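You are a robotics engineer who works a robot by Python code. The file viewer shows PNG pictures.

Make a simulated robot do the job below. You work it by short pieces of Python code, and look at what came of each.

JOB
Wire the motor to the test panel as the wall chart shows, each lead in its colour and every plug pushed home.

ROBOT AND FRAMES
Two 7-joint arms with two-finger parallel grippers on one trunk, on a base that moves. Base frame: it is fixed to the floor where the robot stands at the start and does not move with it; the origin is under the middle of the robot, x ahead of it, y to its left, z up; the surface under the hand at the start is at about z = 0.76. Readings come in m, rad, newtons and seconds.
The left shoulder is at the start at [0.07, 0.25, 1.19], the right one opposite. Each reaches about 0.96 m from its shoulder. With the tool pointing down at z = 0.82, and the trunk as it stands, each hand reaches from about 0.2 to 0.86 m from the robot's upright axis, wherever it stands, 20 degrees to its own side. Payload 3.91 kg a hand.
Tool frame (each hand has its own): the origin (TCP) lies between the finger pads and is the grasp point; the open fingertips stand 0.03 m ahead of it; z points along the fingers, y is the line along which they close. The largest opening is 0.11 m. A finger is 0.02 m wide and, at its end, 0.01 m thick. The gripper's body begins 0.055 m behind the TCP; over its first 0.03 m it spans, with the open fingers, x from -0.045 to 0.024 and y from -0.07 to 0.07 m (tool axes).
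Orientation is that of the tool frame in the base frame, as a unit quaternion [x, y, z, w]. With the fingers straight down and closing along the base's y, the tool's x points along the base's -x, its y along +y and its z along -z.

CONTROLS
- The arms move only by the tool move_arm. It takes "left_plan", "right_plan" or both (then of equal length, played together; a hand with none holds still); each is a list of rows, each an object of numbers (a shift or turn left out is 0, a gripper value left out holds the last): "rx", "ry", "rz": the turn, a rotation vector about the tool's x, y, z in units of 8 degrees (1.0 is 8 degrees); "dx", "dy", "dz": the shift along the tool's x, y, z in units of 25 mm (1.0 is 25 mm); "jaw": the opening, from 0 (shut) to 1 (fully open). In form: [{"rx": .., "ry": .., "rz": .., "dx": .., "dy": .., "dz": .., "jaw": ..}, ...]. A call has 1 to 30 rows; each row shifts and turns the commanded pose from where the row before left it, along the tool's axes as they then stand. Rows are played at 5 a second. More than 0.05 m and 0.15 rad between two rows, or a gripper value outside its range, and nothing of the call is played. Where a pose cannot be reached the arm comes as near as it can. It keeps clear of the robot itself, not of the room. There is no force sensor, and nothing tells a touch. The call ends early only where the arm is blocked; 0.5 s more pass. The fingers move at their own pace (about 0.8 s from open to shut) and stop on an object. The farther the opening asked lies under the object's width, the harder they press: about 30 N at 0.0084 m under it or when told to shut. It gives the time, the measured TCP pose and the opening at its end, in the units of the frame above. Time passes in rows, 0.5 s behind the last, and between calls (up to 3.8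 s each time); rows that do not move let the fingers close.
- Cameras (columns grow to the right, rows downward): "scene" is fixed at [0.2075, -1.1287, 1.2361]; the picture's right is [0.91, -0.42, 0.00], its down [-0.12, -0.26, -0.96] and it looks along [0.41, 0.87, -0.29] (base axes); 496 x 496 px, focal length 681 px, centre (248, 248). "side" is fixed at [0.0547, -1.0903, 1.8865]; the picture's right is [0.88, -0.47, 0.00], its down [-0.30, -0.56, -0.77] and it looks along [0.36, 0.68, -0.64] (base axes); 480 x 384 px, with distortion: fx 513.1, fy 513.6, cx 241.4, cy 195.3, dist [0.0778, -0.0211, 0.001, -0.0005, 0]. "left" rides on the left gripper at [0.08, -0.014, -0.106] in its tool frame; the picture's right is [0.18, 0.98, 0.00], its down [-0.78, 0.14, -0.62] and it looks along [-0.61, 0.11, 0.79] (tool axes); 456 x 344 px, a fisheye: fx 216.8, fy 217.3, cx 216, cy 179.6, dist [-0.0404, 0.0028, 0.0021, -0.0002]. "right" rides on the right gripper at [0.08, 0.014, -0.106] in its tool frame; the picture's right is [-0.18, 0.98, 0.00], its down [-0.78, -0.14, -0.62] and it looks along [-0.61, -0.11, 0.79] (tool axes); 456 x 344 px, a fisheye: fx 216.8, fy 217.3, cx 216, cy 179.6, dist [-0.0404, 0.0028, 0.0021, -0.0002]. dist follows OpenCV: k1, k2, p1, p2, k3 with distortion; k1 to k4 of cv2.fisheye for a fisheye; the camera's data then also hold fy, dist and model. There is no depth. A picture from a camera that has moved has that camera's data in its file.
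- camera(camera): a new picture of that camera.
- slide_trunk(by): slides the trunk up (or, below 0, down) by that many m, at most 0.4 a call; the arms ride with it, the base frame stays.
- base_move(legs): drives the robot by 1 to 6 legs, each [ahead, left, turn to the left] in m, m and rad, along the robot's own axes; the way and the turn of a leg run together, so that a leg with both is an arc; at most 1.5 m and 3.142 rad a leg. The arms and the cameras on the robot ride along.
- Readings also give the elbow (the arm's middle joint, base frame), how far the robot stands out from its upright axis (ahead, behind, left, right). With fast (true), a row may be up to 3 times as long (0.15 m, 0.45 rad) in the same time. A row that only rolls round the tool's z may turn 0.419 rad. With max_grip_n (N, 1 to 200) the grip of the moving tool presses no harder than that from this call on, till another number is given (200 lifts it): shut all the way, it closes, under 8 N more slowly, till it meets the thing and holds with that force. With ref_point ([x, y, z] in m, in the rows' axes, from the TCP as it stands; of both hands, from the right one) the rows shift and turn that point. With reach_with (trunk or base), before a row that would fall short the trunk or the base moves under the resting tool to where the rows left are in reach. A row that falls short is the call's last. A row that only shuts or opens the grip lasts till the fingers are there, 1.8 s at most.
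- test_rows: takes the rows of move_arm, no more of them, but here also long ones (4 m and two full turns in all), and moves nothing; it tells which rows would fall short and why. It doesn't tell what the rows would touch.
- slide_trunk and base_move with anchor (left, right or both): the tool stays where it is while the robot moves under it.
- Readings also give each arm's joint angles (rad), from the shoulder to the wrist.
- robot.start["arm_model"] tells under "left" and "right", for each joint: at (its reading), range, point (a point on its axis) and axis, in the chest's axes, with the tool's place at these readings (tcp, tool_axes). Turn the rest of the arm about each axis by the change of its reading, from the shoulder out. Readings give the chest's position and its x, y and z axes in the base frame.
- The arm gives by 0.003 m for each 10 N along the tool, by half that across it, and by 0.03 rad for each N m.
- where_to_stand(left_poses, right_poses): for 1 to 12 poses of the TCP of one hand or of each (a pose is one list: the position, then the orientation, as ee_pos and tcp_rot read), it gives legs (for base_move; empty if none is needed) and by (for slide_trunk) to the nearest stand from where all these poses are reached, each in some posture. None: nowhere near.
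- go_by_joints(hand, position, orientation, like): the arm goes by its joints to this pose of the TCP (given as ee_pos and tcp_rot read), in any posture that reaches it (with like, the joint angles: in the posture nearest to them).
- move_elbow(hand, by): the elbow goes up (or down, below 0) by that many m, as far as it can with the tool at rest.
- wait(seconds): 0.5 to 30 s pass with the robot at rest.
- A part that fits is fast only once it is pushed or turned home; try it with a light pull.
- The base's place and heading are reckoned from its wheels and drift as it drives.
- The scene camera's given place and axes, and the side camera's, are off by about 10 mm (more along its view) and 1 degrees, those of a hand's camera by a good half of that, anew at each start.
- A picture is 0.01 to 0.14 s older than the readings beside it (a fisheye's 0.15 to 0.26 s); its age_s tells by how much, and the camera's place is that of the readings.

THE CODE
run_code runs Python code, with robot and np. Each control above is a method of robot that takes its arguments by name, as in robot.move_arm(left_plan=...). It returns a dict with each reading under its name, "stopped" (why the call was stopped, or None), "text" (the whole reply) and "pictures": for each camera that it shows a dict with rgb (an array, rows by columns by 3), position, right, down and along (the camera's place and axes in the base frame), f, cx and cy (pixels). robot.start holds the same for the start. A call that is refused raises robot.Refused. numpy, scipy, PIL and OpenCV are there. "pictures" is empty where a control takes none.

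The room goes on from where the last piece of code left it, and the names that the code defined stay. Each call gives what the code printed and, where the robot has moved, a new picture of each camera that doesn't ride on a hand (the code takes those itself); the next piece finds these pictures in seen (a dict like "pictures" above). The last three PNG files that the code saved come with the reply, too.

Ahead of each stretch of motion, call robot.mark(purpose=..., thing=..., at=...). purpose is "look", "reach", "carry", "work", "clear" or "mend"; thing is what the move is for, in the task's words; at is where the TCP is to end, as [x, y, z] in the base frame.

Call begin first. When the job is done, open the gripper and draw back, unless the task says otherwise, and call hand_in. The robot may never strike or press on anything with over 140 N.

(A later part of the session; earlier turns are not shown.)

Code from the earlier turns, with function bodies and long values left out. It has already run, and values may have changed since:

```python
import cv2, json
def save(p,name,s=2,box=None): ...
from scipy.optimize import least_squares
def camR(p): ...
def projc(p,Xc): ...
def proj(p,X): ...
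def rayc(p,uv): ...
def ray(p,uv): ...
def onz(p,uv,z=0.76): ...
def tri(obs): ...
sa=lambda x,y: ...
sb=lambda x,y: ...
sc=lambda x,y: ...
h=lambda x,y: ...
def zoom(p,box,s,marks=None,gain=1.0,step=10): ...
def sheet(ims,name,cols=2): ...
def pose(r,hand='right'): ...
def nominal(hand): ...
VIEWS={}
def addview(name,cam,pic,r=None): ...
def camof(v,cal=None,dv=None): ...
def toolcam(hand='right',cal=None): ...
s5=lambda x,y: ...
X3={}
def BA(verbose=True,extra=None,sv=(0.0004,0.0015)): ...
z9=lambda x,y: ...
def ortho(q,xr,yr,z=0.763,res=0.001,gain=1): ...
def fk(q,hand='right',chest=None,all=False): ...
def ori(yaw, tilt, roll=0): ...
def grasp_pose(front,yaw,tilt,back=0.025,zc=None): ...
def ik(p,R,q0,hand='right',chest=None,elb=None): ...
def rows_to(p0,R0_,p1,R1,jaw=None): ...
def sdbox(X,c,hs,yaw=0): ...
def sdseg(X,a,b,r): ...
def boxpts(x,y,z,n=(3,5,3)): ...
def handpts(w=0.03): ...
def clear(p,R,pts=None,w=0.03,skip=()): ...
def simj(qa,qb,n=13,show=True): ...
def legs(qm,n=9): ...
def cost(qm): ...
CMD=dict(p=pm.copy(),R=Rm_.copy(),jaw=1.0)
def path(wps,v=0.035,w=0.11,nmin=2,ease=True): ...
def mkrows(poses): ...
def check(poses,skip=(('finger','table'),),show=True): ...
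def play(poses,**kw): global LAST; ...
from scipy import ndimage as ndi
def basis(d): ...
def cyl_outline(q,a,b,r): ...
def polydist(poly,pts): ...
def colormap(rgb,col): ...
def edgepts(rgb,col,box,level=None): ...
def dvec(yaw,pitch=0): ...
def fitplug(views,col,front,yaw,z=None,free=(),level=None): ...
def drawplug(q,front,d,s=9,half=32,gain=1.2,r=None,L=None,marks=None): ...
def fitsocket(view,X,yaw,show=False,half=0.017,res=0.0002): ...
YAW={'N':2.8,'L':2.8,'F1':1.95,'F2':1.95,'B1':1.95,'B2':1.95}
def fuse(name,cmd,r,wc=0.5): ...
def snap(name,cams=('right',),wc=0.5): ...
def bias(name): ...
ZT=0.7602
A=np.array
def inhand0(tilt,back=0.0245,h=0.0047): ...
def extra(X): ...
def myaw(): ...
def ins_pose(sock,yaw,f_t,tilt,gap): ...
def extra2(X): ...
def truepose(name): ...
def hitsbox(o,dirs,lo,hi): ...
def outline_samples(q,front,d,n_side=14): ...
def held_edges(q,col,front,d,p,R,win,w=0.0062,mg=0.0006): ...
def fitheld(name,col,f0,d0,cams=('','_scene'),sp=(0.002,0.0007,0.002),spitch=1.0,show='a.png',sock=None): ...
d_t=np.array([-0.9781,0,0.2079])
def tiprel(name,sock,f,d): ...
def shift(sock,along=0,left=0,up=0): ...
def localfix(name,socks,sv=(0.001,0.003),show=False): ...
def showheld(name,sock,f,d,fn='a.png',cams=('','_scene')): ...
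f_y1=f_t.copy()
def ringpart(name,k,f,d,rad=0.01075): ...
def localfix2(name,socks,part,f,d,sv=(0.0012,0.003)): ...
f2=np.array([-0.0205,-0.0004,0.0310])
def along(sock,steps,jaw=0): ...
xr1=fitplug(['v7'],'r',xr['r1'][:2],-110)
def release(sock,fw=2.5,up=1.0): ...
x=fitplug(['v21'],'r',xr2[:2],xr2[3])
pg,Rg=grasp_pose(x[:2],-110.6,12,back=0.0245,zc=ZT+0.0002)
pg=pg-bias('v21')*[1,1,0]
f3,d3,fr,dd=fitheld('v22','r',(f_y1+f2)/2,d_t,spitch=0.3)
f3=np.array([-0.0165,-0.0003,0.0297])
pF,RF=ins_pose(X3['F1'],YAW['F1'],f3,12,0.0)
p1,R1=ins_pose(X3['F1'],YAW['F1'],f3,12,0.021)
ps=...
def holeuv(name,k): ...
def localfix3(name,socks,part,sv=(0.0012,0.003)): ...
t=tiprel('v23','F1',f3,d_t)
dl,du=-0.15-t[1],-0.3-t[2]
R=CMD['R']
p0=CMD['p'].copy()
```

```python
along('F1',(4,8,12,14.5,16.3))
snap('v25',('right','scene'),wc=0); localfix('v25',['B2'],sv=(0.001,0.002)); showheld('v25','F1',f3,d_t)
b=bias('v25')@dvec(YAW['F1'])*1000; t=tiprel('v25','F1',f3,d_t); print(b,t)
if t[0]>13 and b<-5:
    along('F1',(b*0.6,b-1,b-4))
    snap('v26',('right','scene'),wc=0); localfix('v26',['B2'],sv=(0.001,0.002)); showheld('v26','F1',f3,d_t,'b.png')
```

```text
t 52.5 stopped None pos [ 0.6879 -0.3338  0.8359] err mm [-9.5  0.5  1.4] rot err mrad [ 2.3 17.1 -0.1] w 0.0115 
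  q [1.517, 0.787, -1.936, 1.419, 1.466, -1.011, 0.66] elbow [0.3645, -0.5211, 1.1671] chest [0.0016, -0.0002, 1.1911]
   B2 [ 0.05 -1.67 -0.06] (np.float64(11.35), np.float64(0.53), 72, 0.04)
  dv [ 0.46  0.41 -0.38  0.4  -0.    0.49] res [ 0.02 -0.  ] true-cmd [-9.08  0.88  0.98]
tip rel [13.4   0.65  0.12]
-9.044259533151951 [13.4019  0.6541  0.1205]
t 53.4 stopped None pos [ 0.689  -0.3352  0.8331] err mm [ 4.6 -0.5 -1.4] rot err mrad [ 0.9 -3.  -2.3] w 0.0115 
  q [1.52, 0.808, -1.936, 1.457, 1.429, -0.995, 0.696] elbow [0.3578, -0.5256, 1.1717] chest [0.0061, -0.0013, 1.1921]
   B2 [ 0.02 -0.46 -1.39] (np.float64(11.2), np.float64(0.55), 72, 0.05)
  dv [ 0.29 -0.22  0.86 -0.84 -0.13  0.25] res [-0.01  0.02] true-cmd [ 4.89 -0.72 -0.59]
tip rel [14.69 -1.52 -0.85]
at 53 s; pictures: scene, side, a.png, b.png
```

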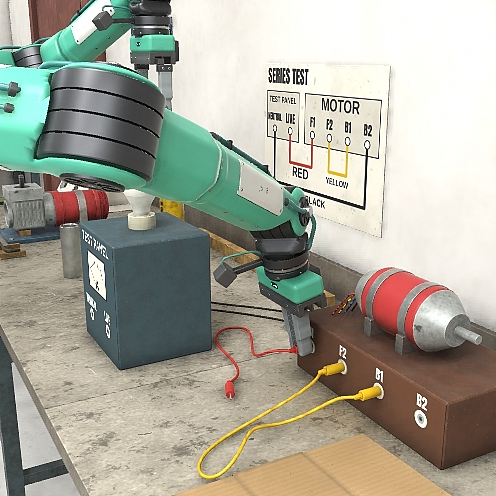

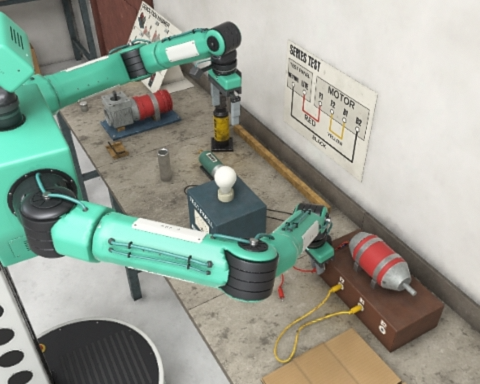

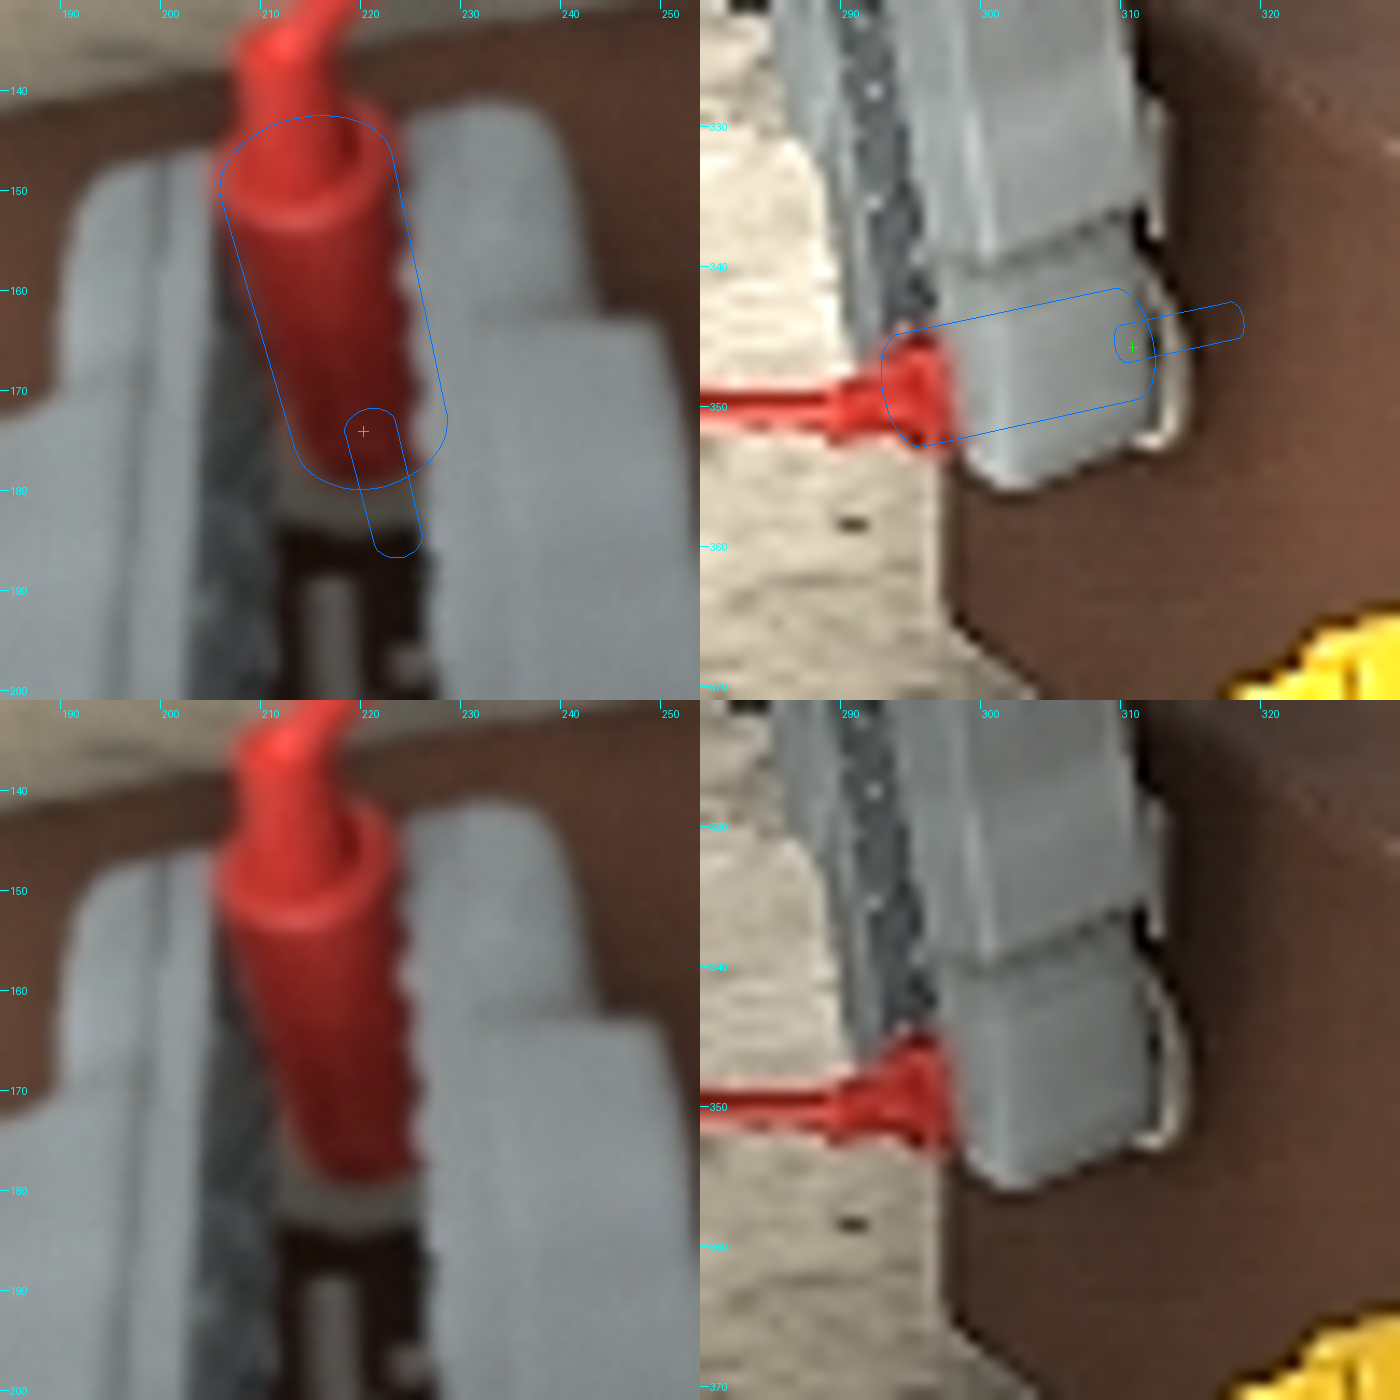

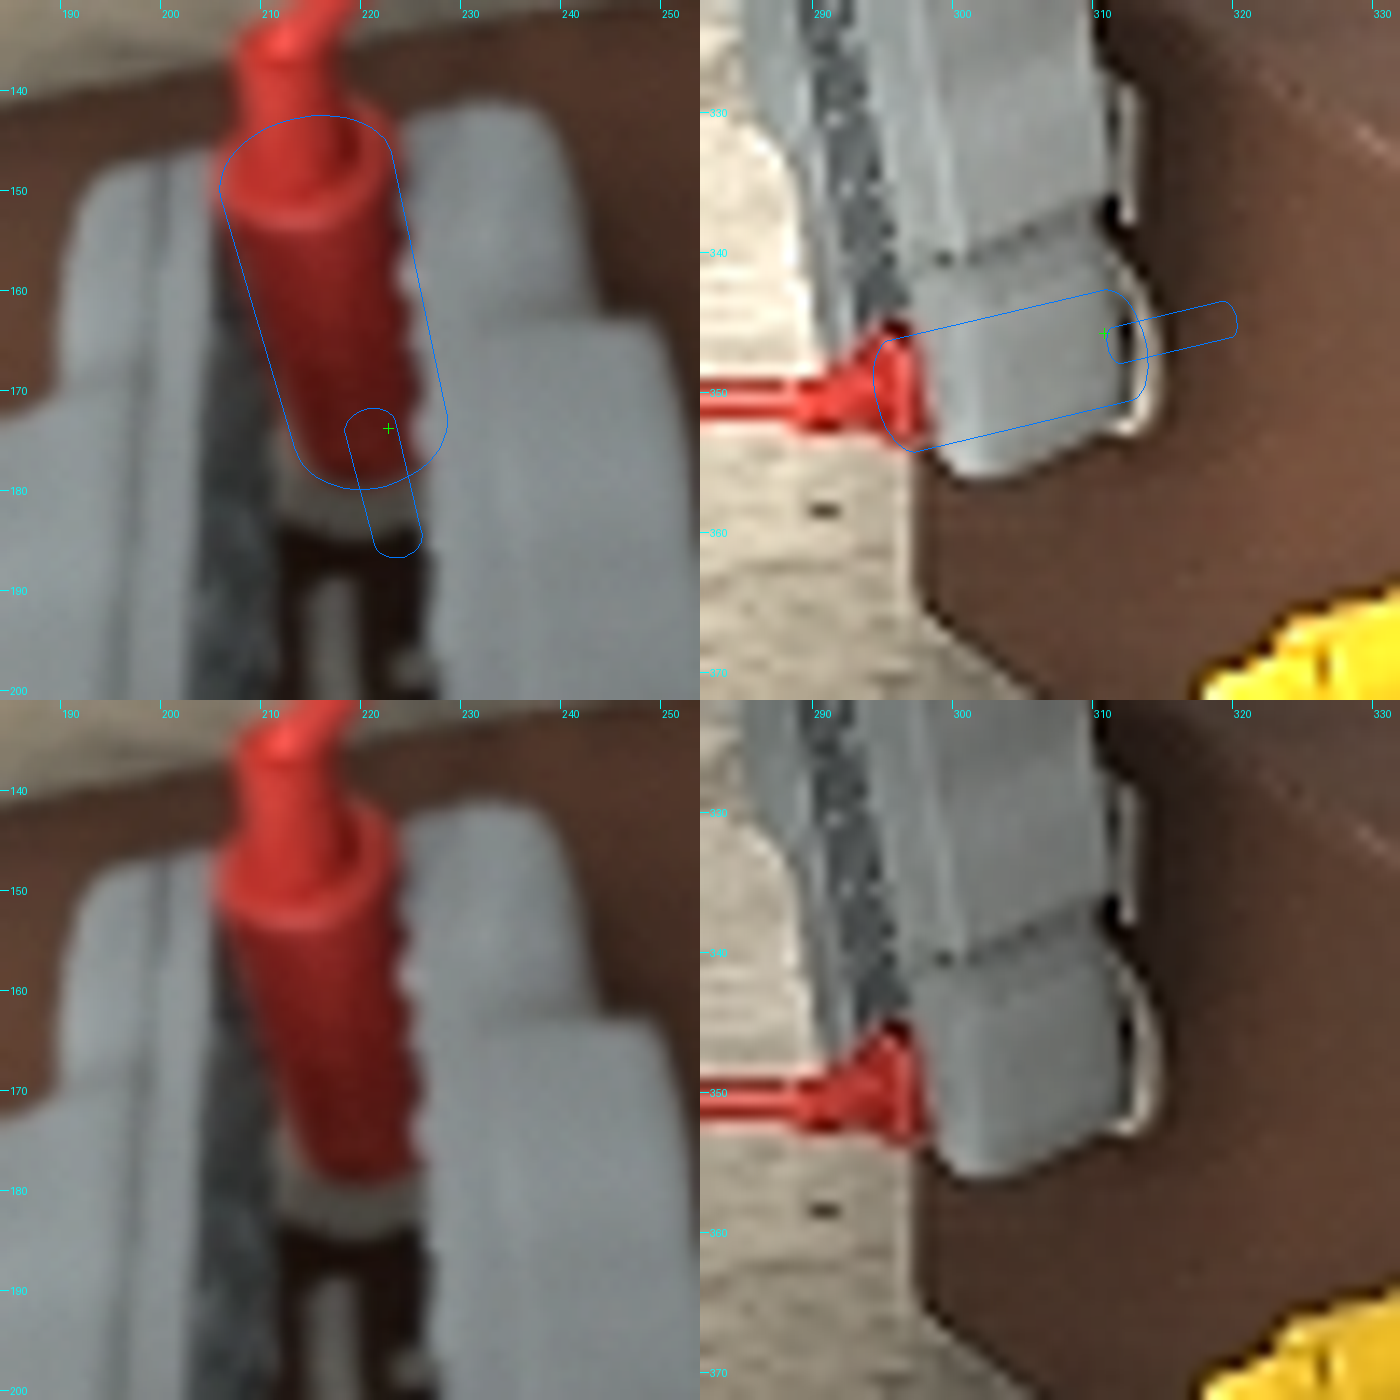

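```python
xr1=fitplug(['v25'],'r',xr1[:2],-110)
rel=release('F1',fw=3.5)
robot.mark(purpose='clear',thing='red plug in socket F1',at=[float(v) for v in rel[-1][0]])
play(rel); snap('v27',('right','scene'))
sheet([drawplug(camof('v27_scene'),X3['F1'],dvec(YAW['F1']),half=20,s=14,gain=1),zoom(VIEWS['v27']['pic'],(0,0,456,344),2,step=50)],'b.png')
xr1b=fitplug(['v27'],'r',xr1[:2],-110)
pg,Rg=grasp_pose(xr1[:2],-112,24,back=0.0245,zc=ZT+0.0002)
ps=path([(A([0.605,-0.355,0.885]),ori(-45,16),0.27),(pg+[-0.003,-0.025,0.06],ori(-105,23),0.27),(pg+[0,0,0.018],Rg,0.27)],v=0.035,w=0.125); check(ps+[(pg,Rg,0.27)])
print(robot.test_rows(right_plan=mkrows(ps+[(pg,Rg,0.27)]))['text'])
```

```text
numpy/_core/fromnumeric.py:3860: RuntimeWarning: Mean of empty slice.
  return _methods._mean(a, axis=axis, dtype=dtype,
numpy/_core/_methods.py:144: RuntimeWarning: invalid value encountered in scalar divide
  ret = ret.dtype.type(ret / rcount)
plug [   0.5743   -0.3421    0.7662 -110.        0.006     0.0268    0.    ] rms nan 0
t 54.9 stopped None pos [ 0.6563 -0.3368  0.88  ] err mm [-1.1 -1.2  0.5] rot err mrad [ 3.   1.2 -4.1] w 0.0297 
  q [1.581, 0.894, -1.922, 1.604, 1.417, -1.066, 0.744] elbow [0.3372, -0.5492, 1.1927] chest [0.0038, -0.0022, 1.1968]
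plug [   0.5717   -0.3427    0.7662 -111.0586    0.006     0.0268    0.    ] rms 0.21 201
[ 0.653 -0.338  0.881] [ 1.59  0.9  -1.92  1.63  1.4  -1.08  0.81] 0.0 elb [ 0.34 -0.55  1.19] [(0.042, 'finger', 'mbox'), (0.064, 'block', 'motor')]
[ 0.644 -0.342  0.882] [ 1.6   0.92 -1.93  1.67  1.36 -1.1   0.96] 0.0 elb [ 0.33 -0.56  1.19] [(0.048, 'finger', 'mbox'), (0.077, 'block', 'motor')]
[ 0.635 -0.346  0.884] [ 1.6   0.93 -1.93  1.7   1.32 -1.13  1.11] 0.0 elb [ 0.33 -0.56  1.19] [(0.055, 'finger', 'mbox'), (0.086, 'body', 'panel')]
[ 0.627 -0.349  0.884] [ 1.61  0.95 -1.93  1.73  1.29 -1.16  1.25] 0.0 elb [ 0.32 -0.56  1.19] [(0.06, 'finger', 'mbox'), (0.08, 'cam', 'panel')]
[ 0.619 -0.352  0.885] [ 1.61  0.95 -1.94  1.76  1.26 -1.18  1.39] 0.0 elb [ 0.32 -0.57  1.19] [(0.066, 'finger', 'mbox'), (0.07, 'cam', 'panel')]
[ 0.613 -0.354  0.885] [ 1.61  0.96 -1.94  1.77  1.24 -1.22  1.52] 0.0 elb [ 0.32 -0.57  1.19] [(0.059, 'cam', 'panel'), (0.071, 'finger', 'mbox')]
[ 0.607 -0.355  0.885] [ 1.6   0.96 -1.93  1.79  1.23 -1.25  1.65] 0.0 elb [ 0.32 -0.57  1.19] [(0.05, 'cam', 'panel'), (0.075, 'finger', 'mbox')]
[ 0.603 -0.355  0.885] [ 1.6   0.95 -1.93  1.79  1.22 -1.29  1.78] 0.0 elb [ 0.32 -0.56  1.19] [(0.041, 'cam', 'panel'), (0.078, 'finger', 'mbox')]
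[ 0.599 -0.355  0.884] [ 1.6   0.93 -1.93  1.79  1.21 -1.33  1.91] 0.0 elb [ 0.33 -0.56  1.19] [(0.033, 'cam', 'panel'), (0.08, 'cam', 'bulb')]
[ 0.596 -0.354  0.883] [ 1.59  0.92 -1.93  1.79  1.22 -1.37  2.03] 0.0 elb [ 0.33 -0.56  1.19] [(0.026, 'cam', 'panel'), (0.075, 'cam', 'bulb')]
[ 0.592 -0.353  0.881] [ 1.58  0.9  -1.93  1.78  1.22 -1.41  2.14] 0.0 elb [ 0.34 -0.55  1.19] [(0.021, 'cam', 'panel'), (0.073, 'cam', 'bulb')]
[ 0.589 -0.352  0.877] [ 1.57  0.89 -1.93  1.77  1.24 -1.45  2.26] 0.0 elb [ 0.34 -0.55  1.18] [(0.018, 'cam', 'panel'), (0.072, 'cam', 'bulb')]
[ 0.586 -0.351  0.874] [ 1.56  0.87 -1.92  1.75  1.25 -1.48  2.37] 0.0 elb [ 0.35 -0.54  1.18] [(0.014, 'cam', 'panel'), (0.069, 'cam', 'bulb')]
[ 0.584 -0.349  0.869] [ 1.55  0.85 -1.92  1.73  1.27 -1.51  2.48] 0.0 elb [ 0.35 -0.54  1.18] [(0.009, 'cam', 'panel'), (0.069, 'cam', 'bulb')]
[ 0.583 -0.346  0.863] [ 1.53  0.83 -1.91  1.7   1.29 -1.54  2.59] 0.0 elb [ 0.36 -0.53  1.17] [(0.004, 'cam', 'panel'), (0.073, 'wrist', 'panel')]
[ 0.582 -0.343  0.856] [ 1.52  0.81 -1.91  1.67  1.31 -1.56  2.69] 0.0 elb [ 0.36 -0.53  1.17] [(0.003, 'cam', 'panel'), (0.065, 'wrist', 'panel')]
[ 0.582 -0.336  0.843] [ 1.49  0.77 -1.9   1.63  1.33 -1.57  2.79] 0.0 elb [ 0.37 -0.52  1.16] [(0.009, 'cam', 'panel'), (0.051, 'wrist', 'panel')]
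[ 0.584 -0.323  0.82 ] [ 1.45  0.72 -1.91  1.58  1.34 -1.55  2.85] 0.0 elb [ 0.38 -0.5   1.14] [(0.014, 'cam', 'panel'), (0.027, 'wrist', 'panel')]
[ 0.585 -0.317  0.81 ] [ 1.43  0.7  -1.91  1.56  1.34 -1.55  2.88] 0.0 elb [ 0.39 -0.49  1.14] [(0.016, 'cam', 'panel'), (0.018, 'wrist', 'panel')]
[ 0.585 -0.317  0.792] [ 1.4   0.69 -1.91  1.53  1.33 -1.52  2.88] 0.0 elb [ 0.39 -0.49  1.13] [(0.013, 'wrist', 'panel'), (0.016, 'cam', 'panel')]
20 rows; worst (0.003, 'cam', 'panel')
every row is in reach
at 55 s; pictures: scene, side, b.png
```

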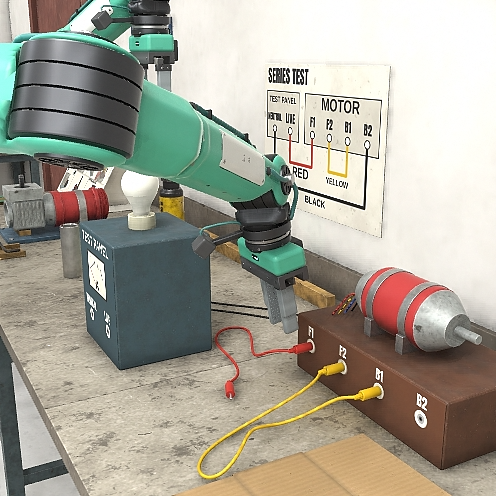

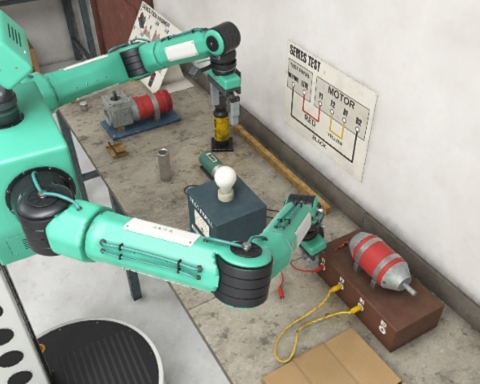

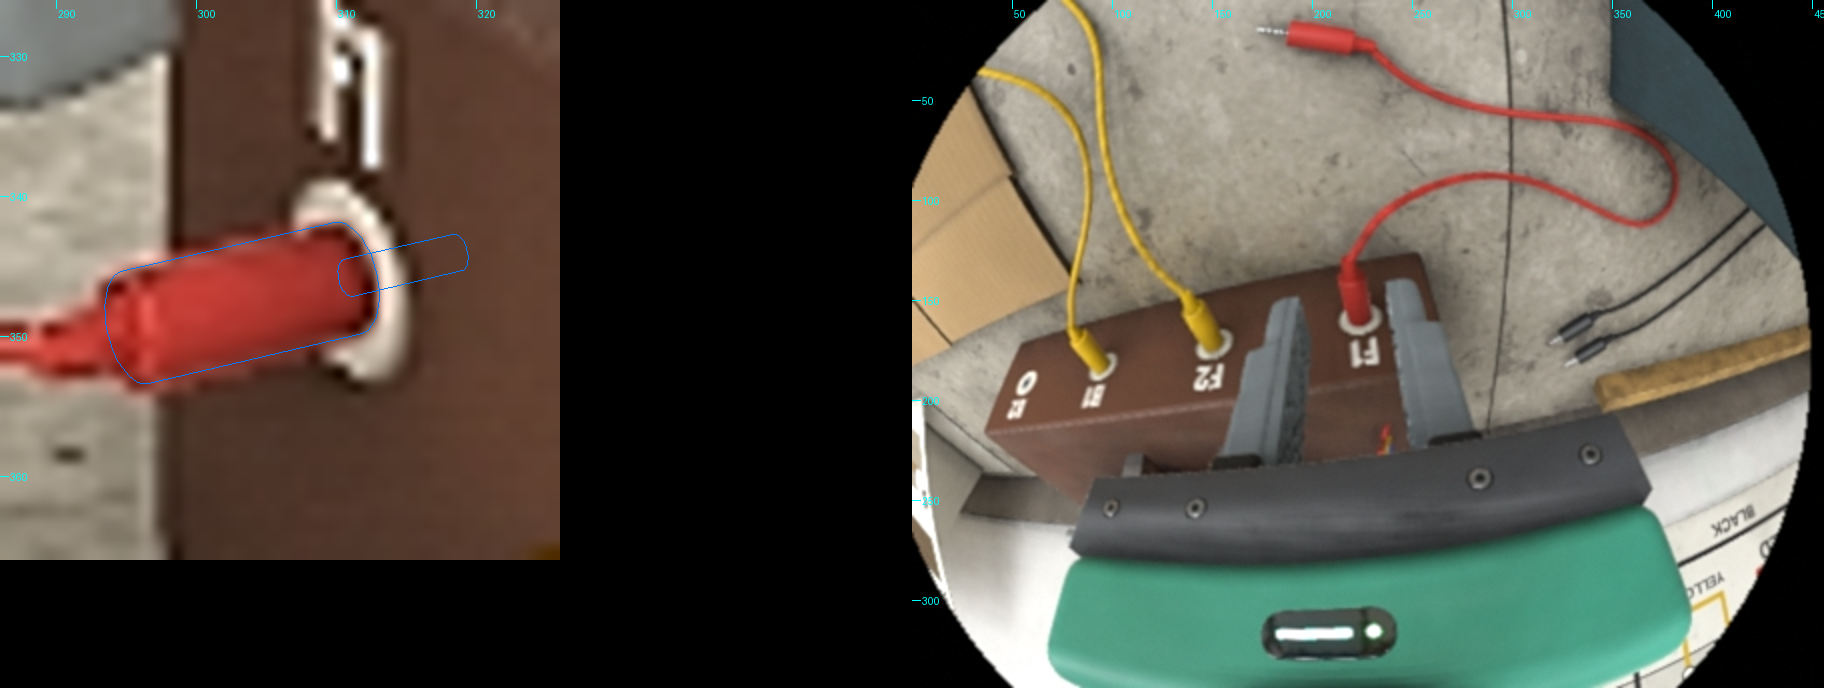

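```python
robot.mark(purpose='reach',thing='red lead, second plug',at=[float(v) for v in pg])
ps=path([(A([0.612,-0.375,0.885]),ori(-50,14),0.27),(pg+[0.004,-0.045,0.06],ori(-108,21),0.27),(pg+[0,0,0.018],Rg,0.27)],v=0.025,w=0.125); check(ps,show=False)
play(ps); snap('v28',('right','scene','side'))
x=fitplug(['v28'],'r',xr1[:2],xr1[3])
sheet([drawplug(camof('v28'),x[:3],dvec(x[3]),half=45,s=7),zoom(VIEWS['v28']['pic'],(0,0,456,344),2,step=50)],'a.png')
sheet([zoom(VIEWS['v28_scene']['pic'],(150,200,310,420),4),zoom(VIEWS['v28_side']['pic'],(220,190,340,310),7)],'b.png')
```

```text
20 rows; worst (0.016, 'cam', 'panel')
t 59.4 stopped None pos [ 0.5832 -0.3157  0.8098] err mm [-1.5  0.8 -0.1] rot err mrad [ 4.6  4.6 -1.3] w 0.0297 
  q [1.445, 0.698, -1.932, 1.559, 1.356, -1.531, 2.882] elbow [0.3838, -0.4935, 1.1447] chest [0.0045, -0.0005, 1.1904]
plug [   0.572    -0.3437    0.7662 -111.5093    0.006     0.0268    0.    ] rms 0.37 178
at 59 s; pictures: scene, side, a.png, b.png
```

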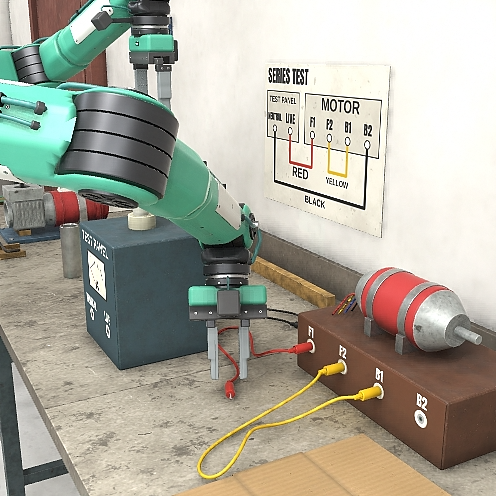

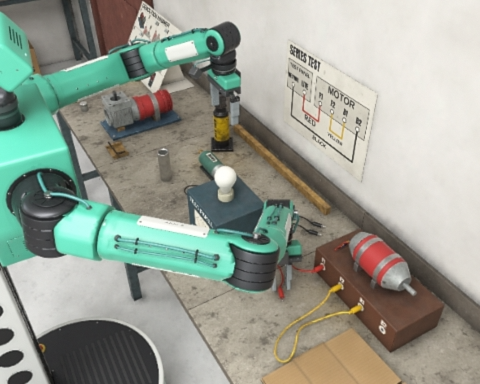

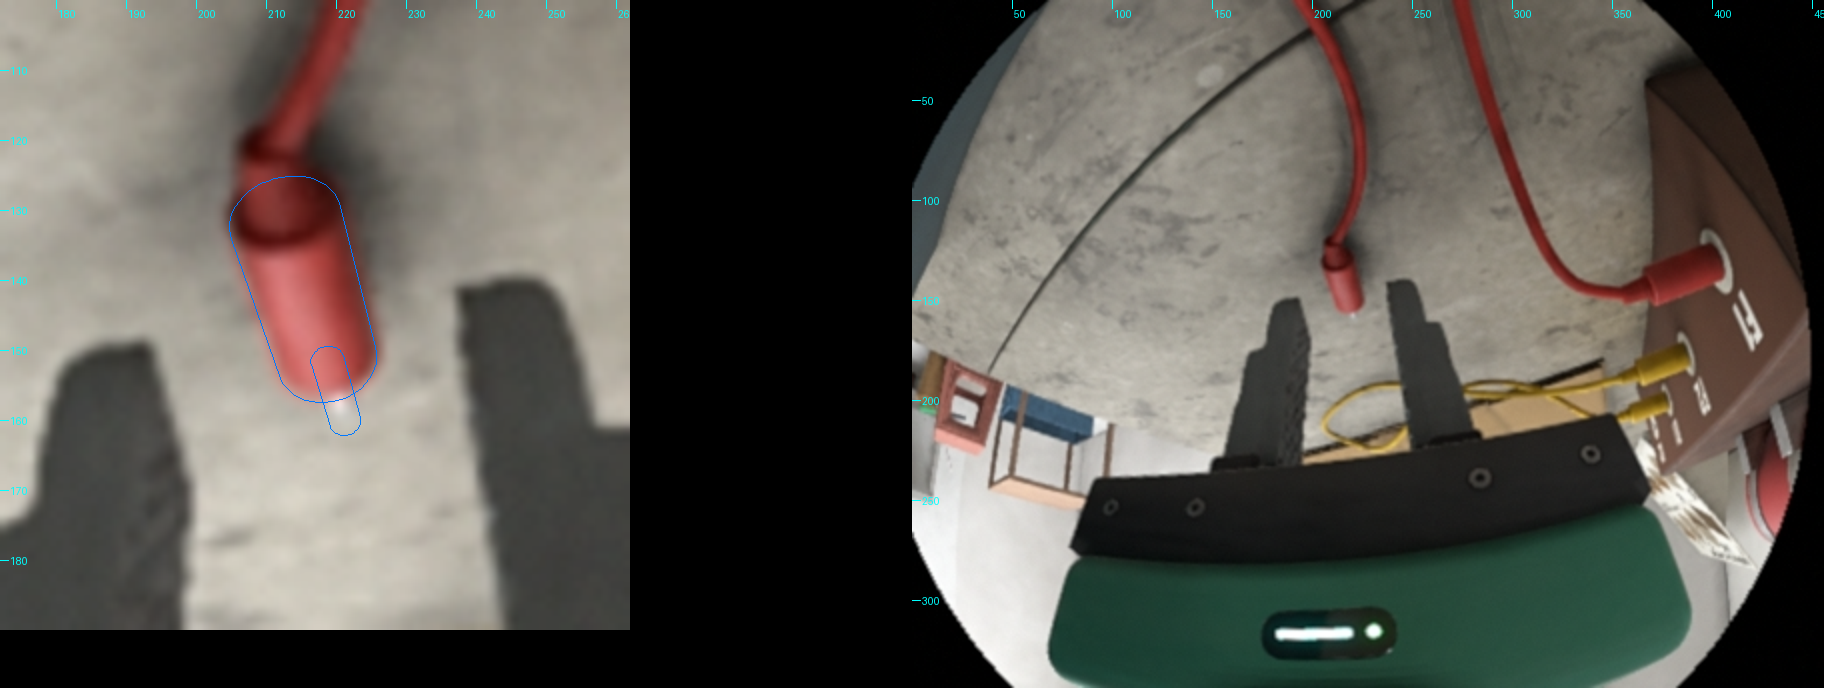

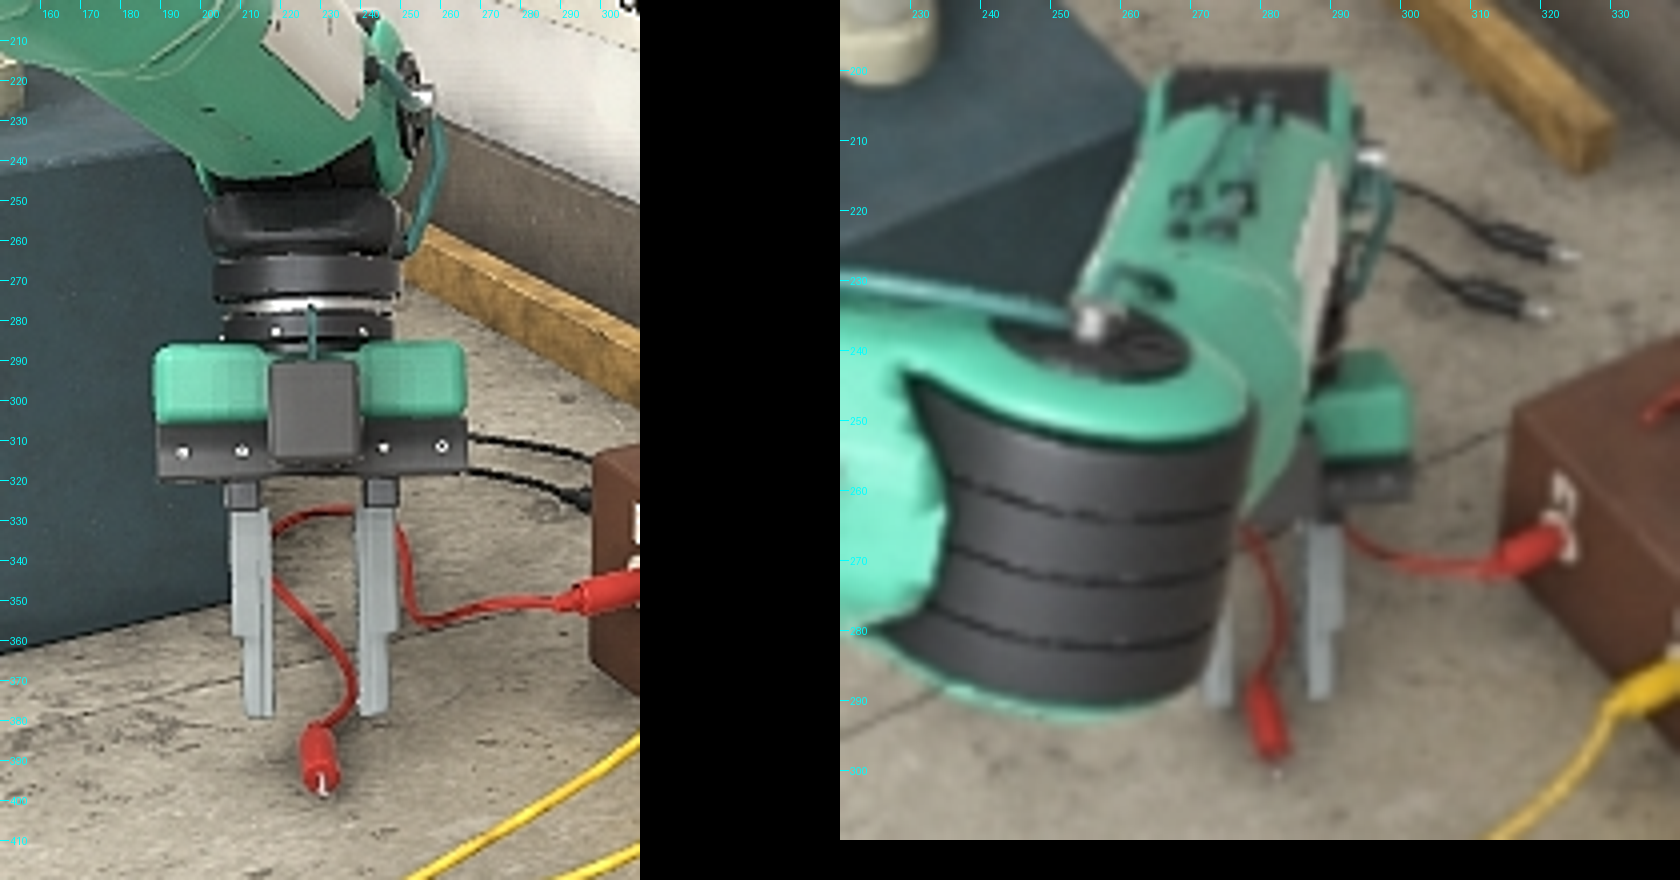

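```python
pg,Rg=grasp_pose((0.5722,-0.3435),-112,24,back=0.024,zc=ZT-0.0003); pg=pg-bias('v28')*[1,1,0]; print(pg)
play(path([(pg,Rg,0.22)],v=0.01)+[(pg,Rg,0.0)]); snap('v29',('right','scene'),wc=0)
p,R=truepose('v29'); f4,d4=inhand0(24,0.0255,0.0058); print(f4,d4)
f4b,d4b,fr,dd=fitheld('v29','r',f4,d4,spitch=0.5); print(fr)
```

```text
[ 0.5831 -0.3188  0.7914]
t 60.9 stopped None pos [ 0.5815 -0.3185  0.7905] err mm [-1.6  0.3 -0.9] rot err mrad [ 3.6 -0.9 -0.2] w 0.0117 
  q [1.415, 0.695, -1.936, 1.539, 1.333, -1.504, 2.883] elbow [0.3823, -0.4911, 1.135] chest [0.0047, -0.0006, 1.1903]
[-0.0157  0.      0.0351] [-0.9135  0.      0.4067]
held v29 delta [ 2.59  0.17 -2.97 -0.1   0.02] sd [0.29 0.14 0.32 0.49 0.39] [61, 36] f_t [-0.0131  0.0002  0.0321] dir [-0.3749 -0.9271 -0.0021]
[ 0.5723 -0.3417  0.7664]
at 61 s; pictures: scene, side, a.png
```

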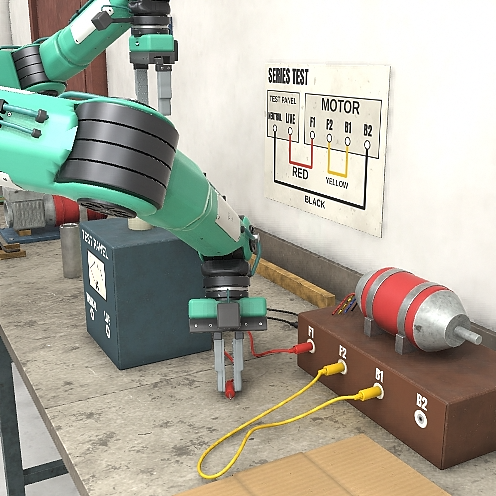

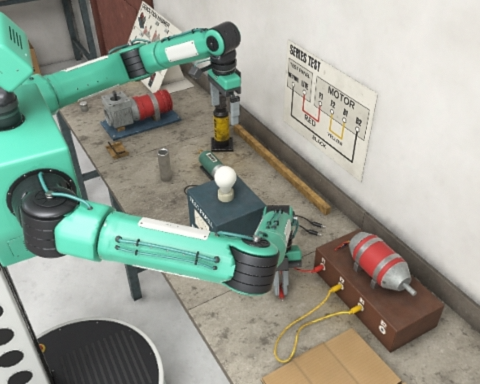

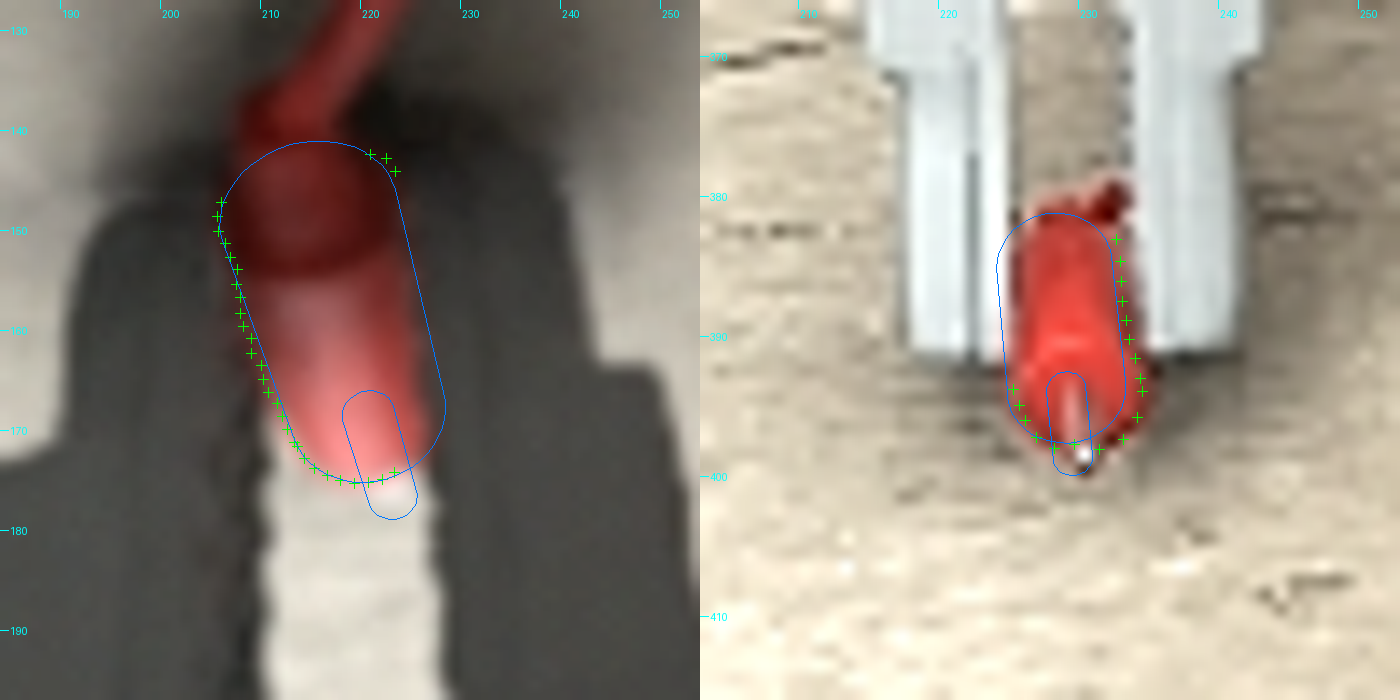

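```python
f4=np.array([-0.0135,-0.0002,0.0325])
print(X3['L']-X3['N']); pyaw=np.degrees(np.arctan2((X3['L']-X3['N'])[0],-(X3['L']-X3['N'])[1])); print(pyaw)
YAW['L']=YAW['N']=2.6
pF,RF=ins_pose(X3['L'],YAW['L'],f4,24,0.0)
p1,R1=ins_pose(X3['L'],YAW['L'],f4,24,0.034)
ps=path([(CMD['p']+[-0.004,-0.02,0.035],ori(-110,23),0),(A([0.535,-0.365,0.85]),ori(-65,22),0),(A([0.445,-0.31,0.845]),ori(-15,23),0),(A([0.40,-0.22,0.838]),R1,0),(p1,R1,0)],v=0.025,w=0.125); check(ps)
print(robot.test_rows(right_plan=mkrows(ps))['text'])
```

```text
[ 0.0041 -0.0864  0.0001]
2.694723331569872
[ 0.582 -0.325  0.803] [ 1.44  0.71 -1.93  1.56  1.34 -1.52  2.86] 0.0 elb [ 0.38 -0.5   1.14] [(0.016, 'cam', 'panel'), (0.024, 'wrist', 'panel')]
[ 0.58  -0.337  0.824] [ 1.47  0.76 -1.93  1.6   1.34 -1.53  2.83] 0.0 elb [ 0.37 -0.51  1.15] [(0.015, 'cam', 'panel'), (0.044, 'wrist', 'panel')]
[ 0.576 -0.344  0.832] [ 1.49  0.79 -1.94  1.65  1.31 -1.52  2.75] 0.0 elb [ 0.37 -0.52  1.16] [(0.005, 'cam', 'panel'), (0.052, 'wrist', 'panel')]
[ 0.571 -0.35   0.838] [ 1.51  0.82 -1.95  1.71  1.27 -1.5   2.66] 0.0 elb [ 0.36 -0.53  1.16] [(0.007, 'cam', 'panel'), (0.059, 'wrist', 'panel')]
[ 0.565 -0.355  0.842] [ 1.53  0.86 -1.97  1.76  1.23 -1.48  2.57] 0.0 elb [ 0.35 -0.54  1.17] [(0.011, 'cam', 'panel'), (0.065, 'wrist', 'panel')]
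[ 0.557 -0.36   0.846] [ 1.55  0.89 -1.99  1.82  1.18 -1.46  2.48] 0.0 elb [ 0.34 -0.55  1.17] [(0.013, 'cam', 'panel'), (0.071, 'wrist', 'panel')]
[ 0.549 -0.363  0.848] [ 1.56  0.93 -2.01  1.87  1.14 -1.43  2.39] 0.0 elb [ 0.33 -0.56  1.18] [(0.014, 'cam', 'panel'), (0.072, 'cam', 'bulb')]
[ 0.541 -0.365  0.85 ] [ 1.57  0.96 -2.02  1.93  1.09 -1.4   2.3 ] 0.0 elb [ 0.32 -0.57  1.18] [(0.016, 'cam', 'panel'), (0.075, 'cam', 'bulb')]
[ 0.532 -0.365  0.85 ] [ 1.58  1.   -2.04  1.98  1.05 -1.36  2.22] 0.0 elb [ 0.31 -0.58  1.18] [(0.019, 'cam', 'panel'), (0.083, 'wrist', 'panel')]
[ 0.521 -0.362  0.85 ] [ 1.59  1.03 -2.06  2.03  1.   -1.33  2.14] 0.0 elb [ 0.3  -0.58  1.18] [(0.022, 'cam', 'panel'), (0.083, 'wrist', 'panel')]
[ 0.509 -0.357  0.849] [ 1.59  1.05 -2.08  2.09  0.94 -1.3   2.06] 0.0 elb [ 0.29 -0.59  1.18] [(0.037, 'cam', 'panel'), (0.078, 'body', 'panel')]
[ 0.496 -0.35   0.849] [ 1.6   1.08 -2.1   2.14  0.89 -1.27  1.99] 0.0 elb [ 0.28 -0.59  1.18] [(0.06, 'cam', 'panel'), (0.069, 'body', 'panel')]
[ 0.482 -0.341  0.848] [ 1.6   1.1  -2.13  2.19  0.84 -1.25  1.92] 0.0 elb [ 0.27 -0.6   1.18] [(0.059, 'body', 'panel'), (0.076, 'cam', 'panel')]
[ 0.468 -0.331  0.847] [ 1.6   1.11 -2.15  2.24  0.79 -1.22  1.85] 0.0 elb [ 0.27 -0.6   1.18] [(0.053, 'body', 'panel'), (0.086, 'wrist', 'panel')]
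[ 0.455 -0.319  0.846] [ 1.6   1.12 -2.17  2.29  0.74 -1.19  1.78] 0.0 elb [ 0.26 -0.6   1.18] [(0.054, 'body', 'panel'), (0.089, 'flange', 'panel')]
[ 0.443 -0.307  0.845] [ 1.59  1.12 -2.19  2.33  0.7  -1.17  1.72] 0.0 elb [ 0.26 -0.6   1.18] [(0.049, 'body', 'panel'), (0.088, 'flange', 'panel')]
[ 0.43  -0.29   0.843] [ 1.58  1.1  -2.2   2.36  0.66 -1.17  1.72] 0.0 elb [ 0.27 -0.6   1.18] [(0.037, 'body', 'panel'), (0.076, 'block', 'panel')]
[ 0.416 -0.267  0.842] [ 1.55  1.05 -2.2   2.4   0.61 -1.19  1.73] 0.0 elb [ 0.29 -0.59  1.17] [(0.034, 'body', 'panel'), (0.055, 'block', 'panel')]
[ 0.406 -0.243  0.84 ] [ 1.53  0.99 -2.2   2.42  0.58 -1.21  1.75] 0.0 elb [ 0.31 -0.58  1.17] [(0.04, 'block', 'panel'), (0.048, 'body', 'panel')]
[ 0.4   -0.218  0.838] [ 1.51  0.92 -2.2   2.43  0.56 -1.22  1.75] 0.0 elb [ 0.33 -0.56  1.16] [(0.039, 'block', 'panel'), (0.04, 'finger', 'panel')]
[ 0.397 -0.195  0.836] [ 1.48  0.84 -2.17  2.43  0.56 -1.27  1.81] 0.0 elb [ 0.35 -0.54  1.15] [(0.038, 'finger', 'panel'), (0.041, 'block', 'panel')]
[ 0.395 -0.17   0.834] [ 1.46  0.76 -2.14  2.41  0.58 -1.32  1.86] 0.0 elb [ 0.37 -0.51  1.14] [(0.039, 'finger', 'panel'), (0.042, 'block', 'panel')]
[ 0.394 -0.153  0.833] [ 1.44  0.7  -2.12  2.4   0.59 -1.35  1.89] 0.0 elb [ 0.39 -0.5   1.14] [(0.039, 'finger', 'panel'), (0.042, 'block', 'panel')]
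[ 0.394 -0.145  0.833] [ 1.43  0.68 -2.11  2.39  0.6  -1.36  1.9 ] 0.0 elb [ 0.39 -0.49  1.13] [(0.039, 'finger', 'panel'), (0.041, 'block', 'panel')]
24 rows; worst (0.005, 'cam', 'panel')
every row is in reach
at 61 s; pictures: scene, side
```

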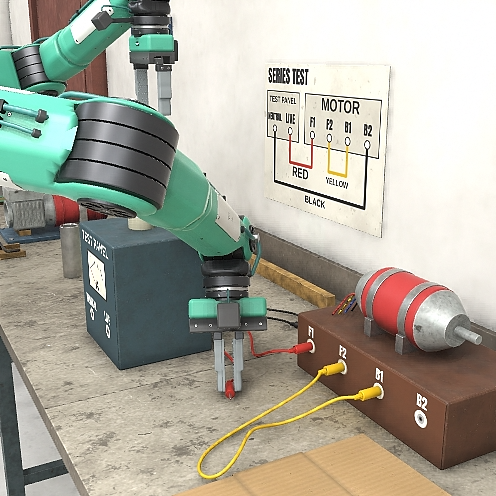

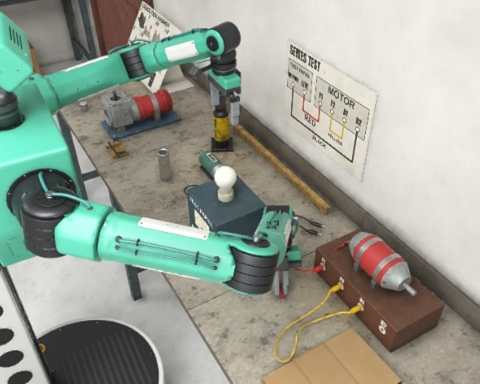

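```python
robot.mark(purpose='carry',thing='red lead, second plug, to socket LIVE',at=[float(v) for v in pF])
ps=path([(CMD['p']+[-0.002,-0.04,0.045],ori(-110,20),0),(A([0.525,-0.385,0.875]),ori(-65,18),0),(A([0.445,-0.33,0.865]),ori(-18,21),0),(A([0.405,-0.26,0.848]),R1,0)],v=0.028,w=0.125); check(ps,show=False)
print(robot.test_rows(right_plan=mkrows(ps))['text'])
play(ps); snap('v30',('right','scene','side')); save(VIEWS['v30']['pic'],'r.png',2); zoom(VIEWS['v30_scene']['pic'],(0,280,330,470),4).save('a.png')
```

```text
20 rows; worst (0.018, 'cam', 'panel')
every row is in reach
t 65.5 stopped None pos [ 0.4028 -0.2582  0.8483] err mm [-2.2  1.8  0.3] rot err mrad [ 0.6  1.7 -0.3] w 0.0117 
  q [1.527, 1.096, -2.169, 2.445, 0.588, -1.166, 1.59] elbow [0.2662, -0.5979, 1.1718] chest [0.004, -0.0013, 1.1872]
at 65 s; pictures: scene, side, r.png, a.png
```

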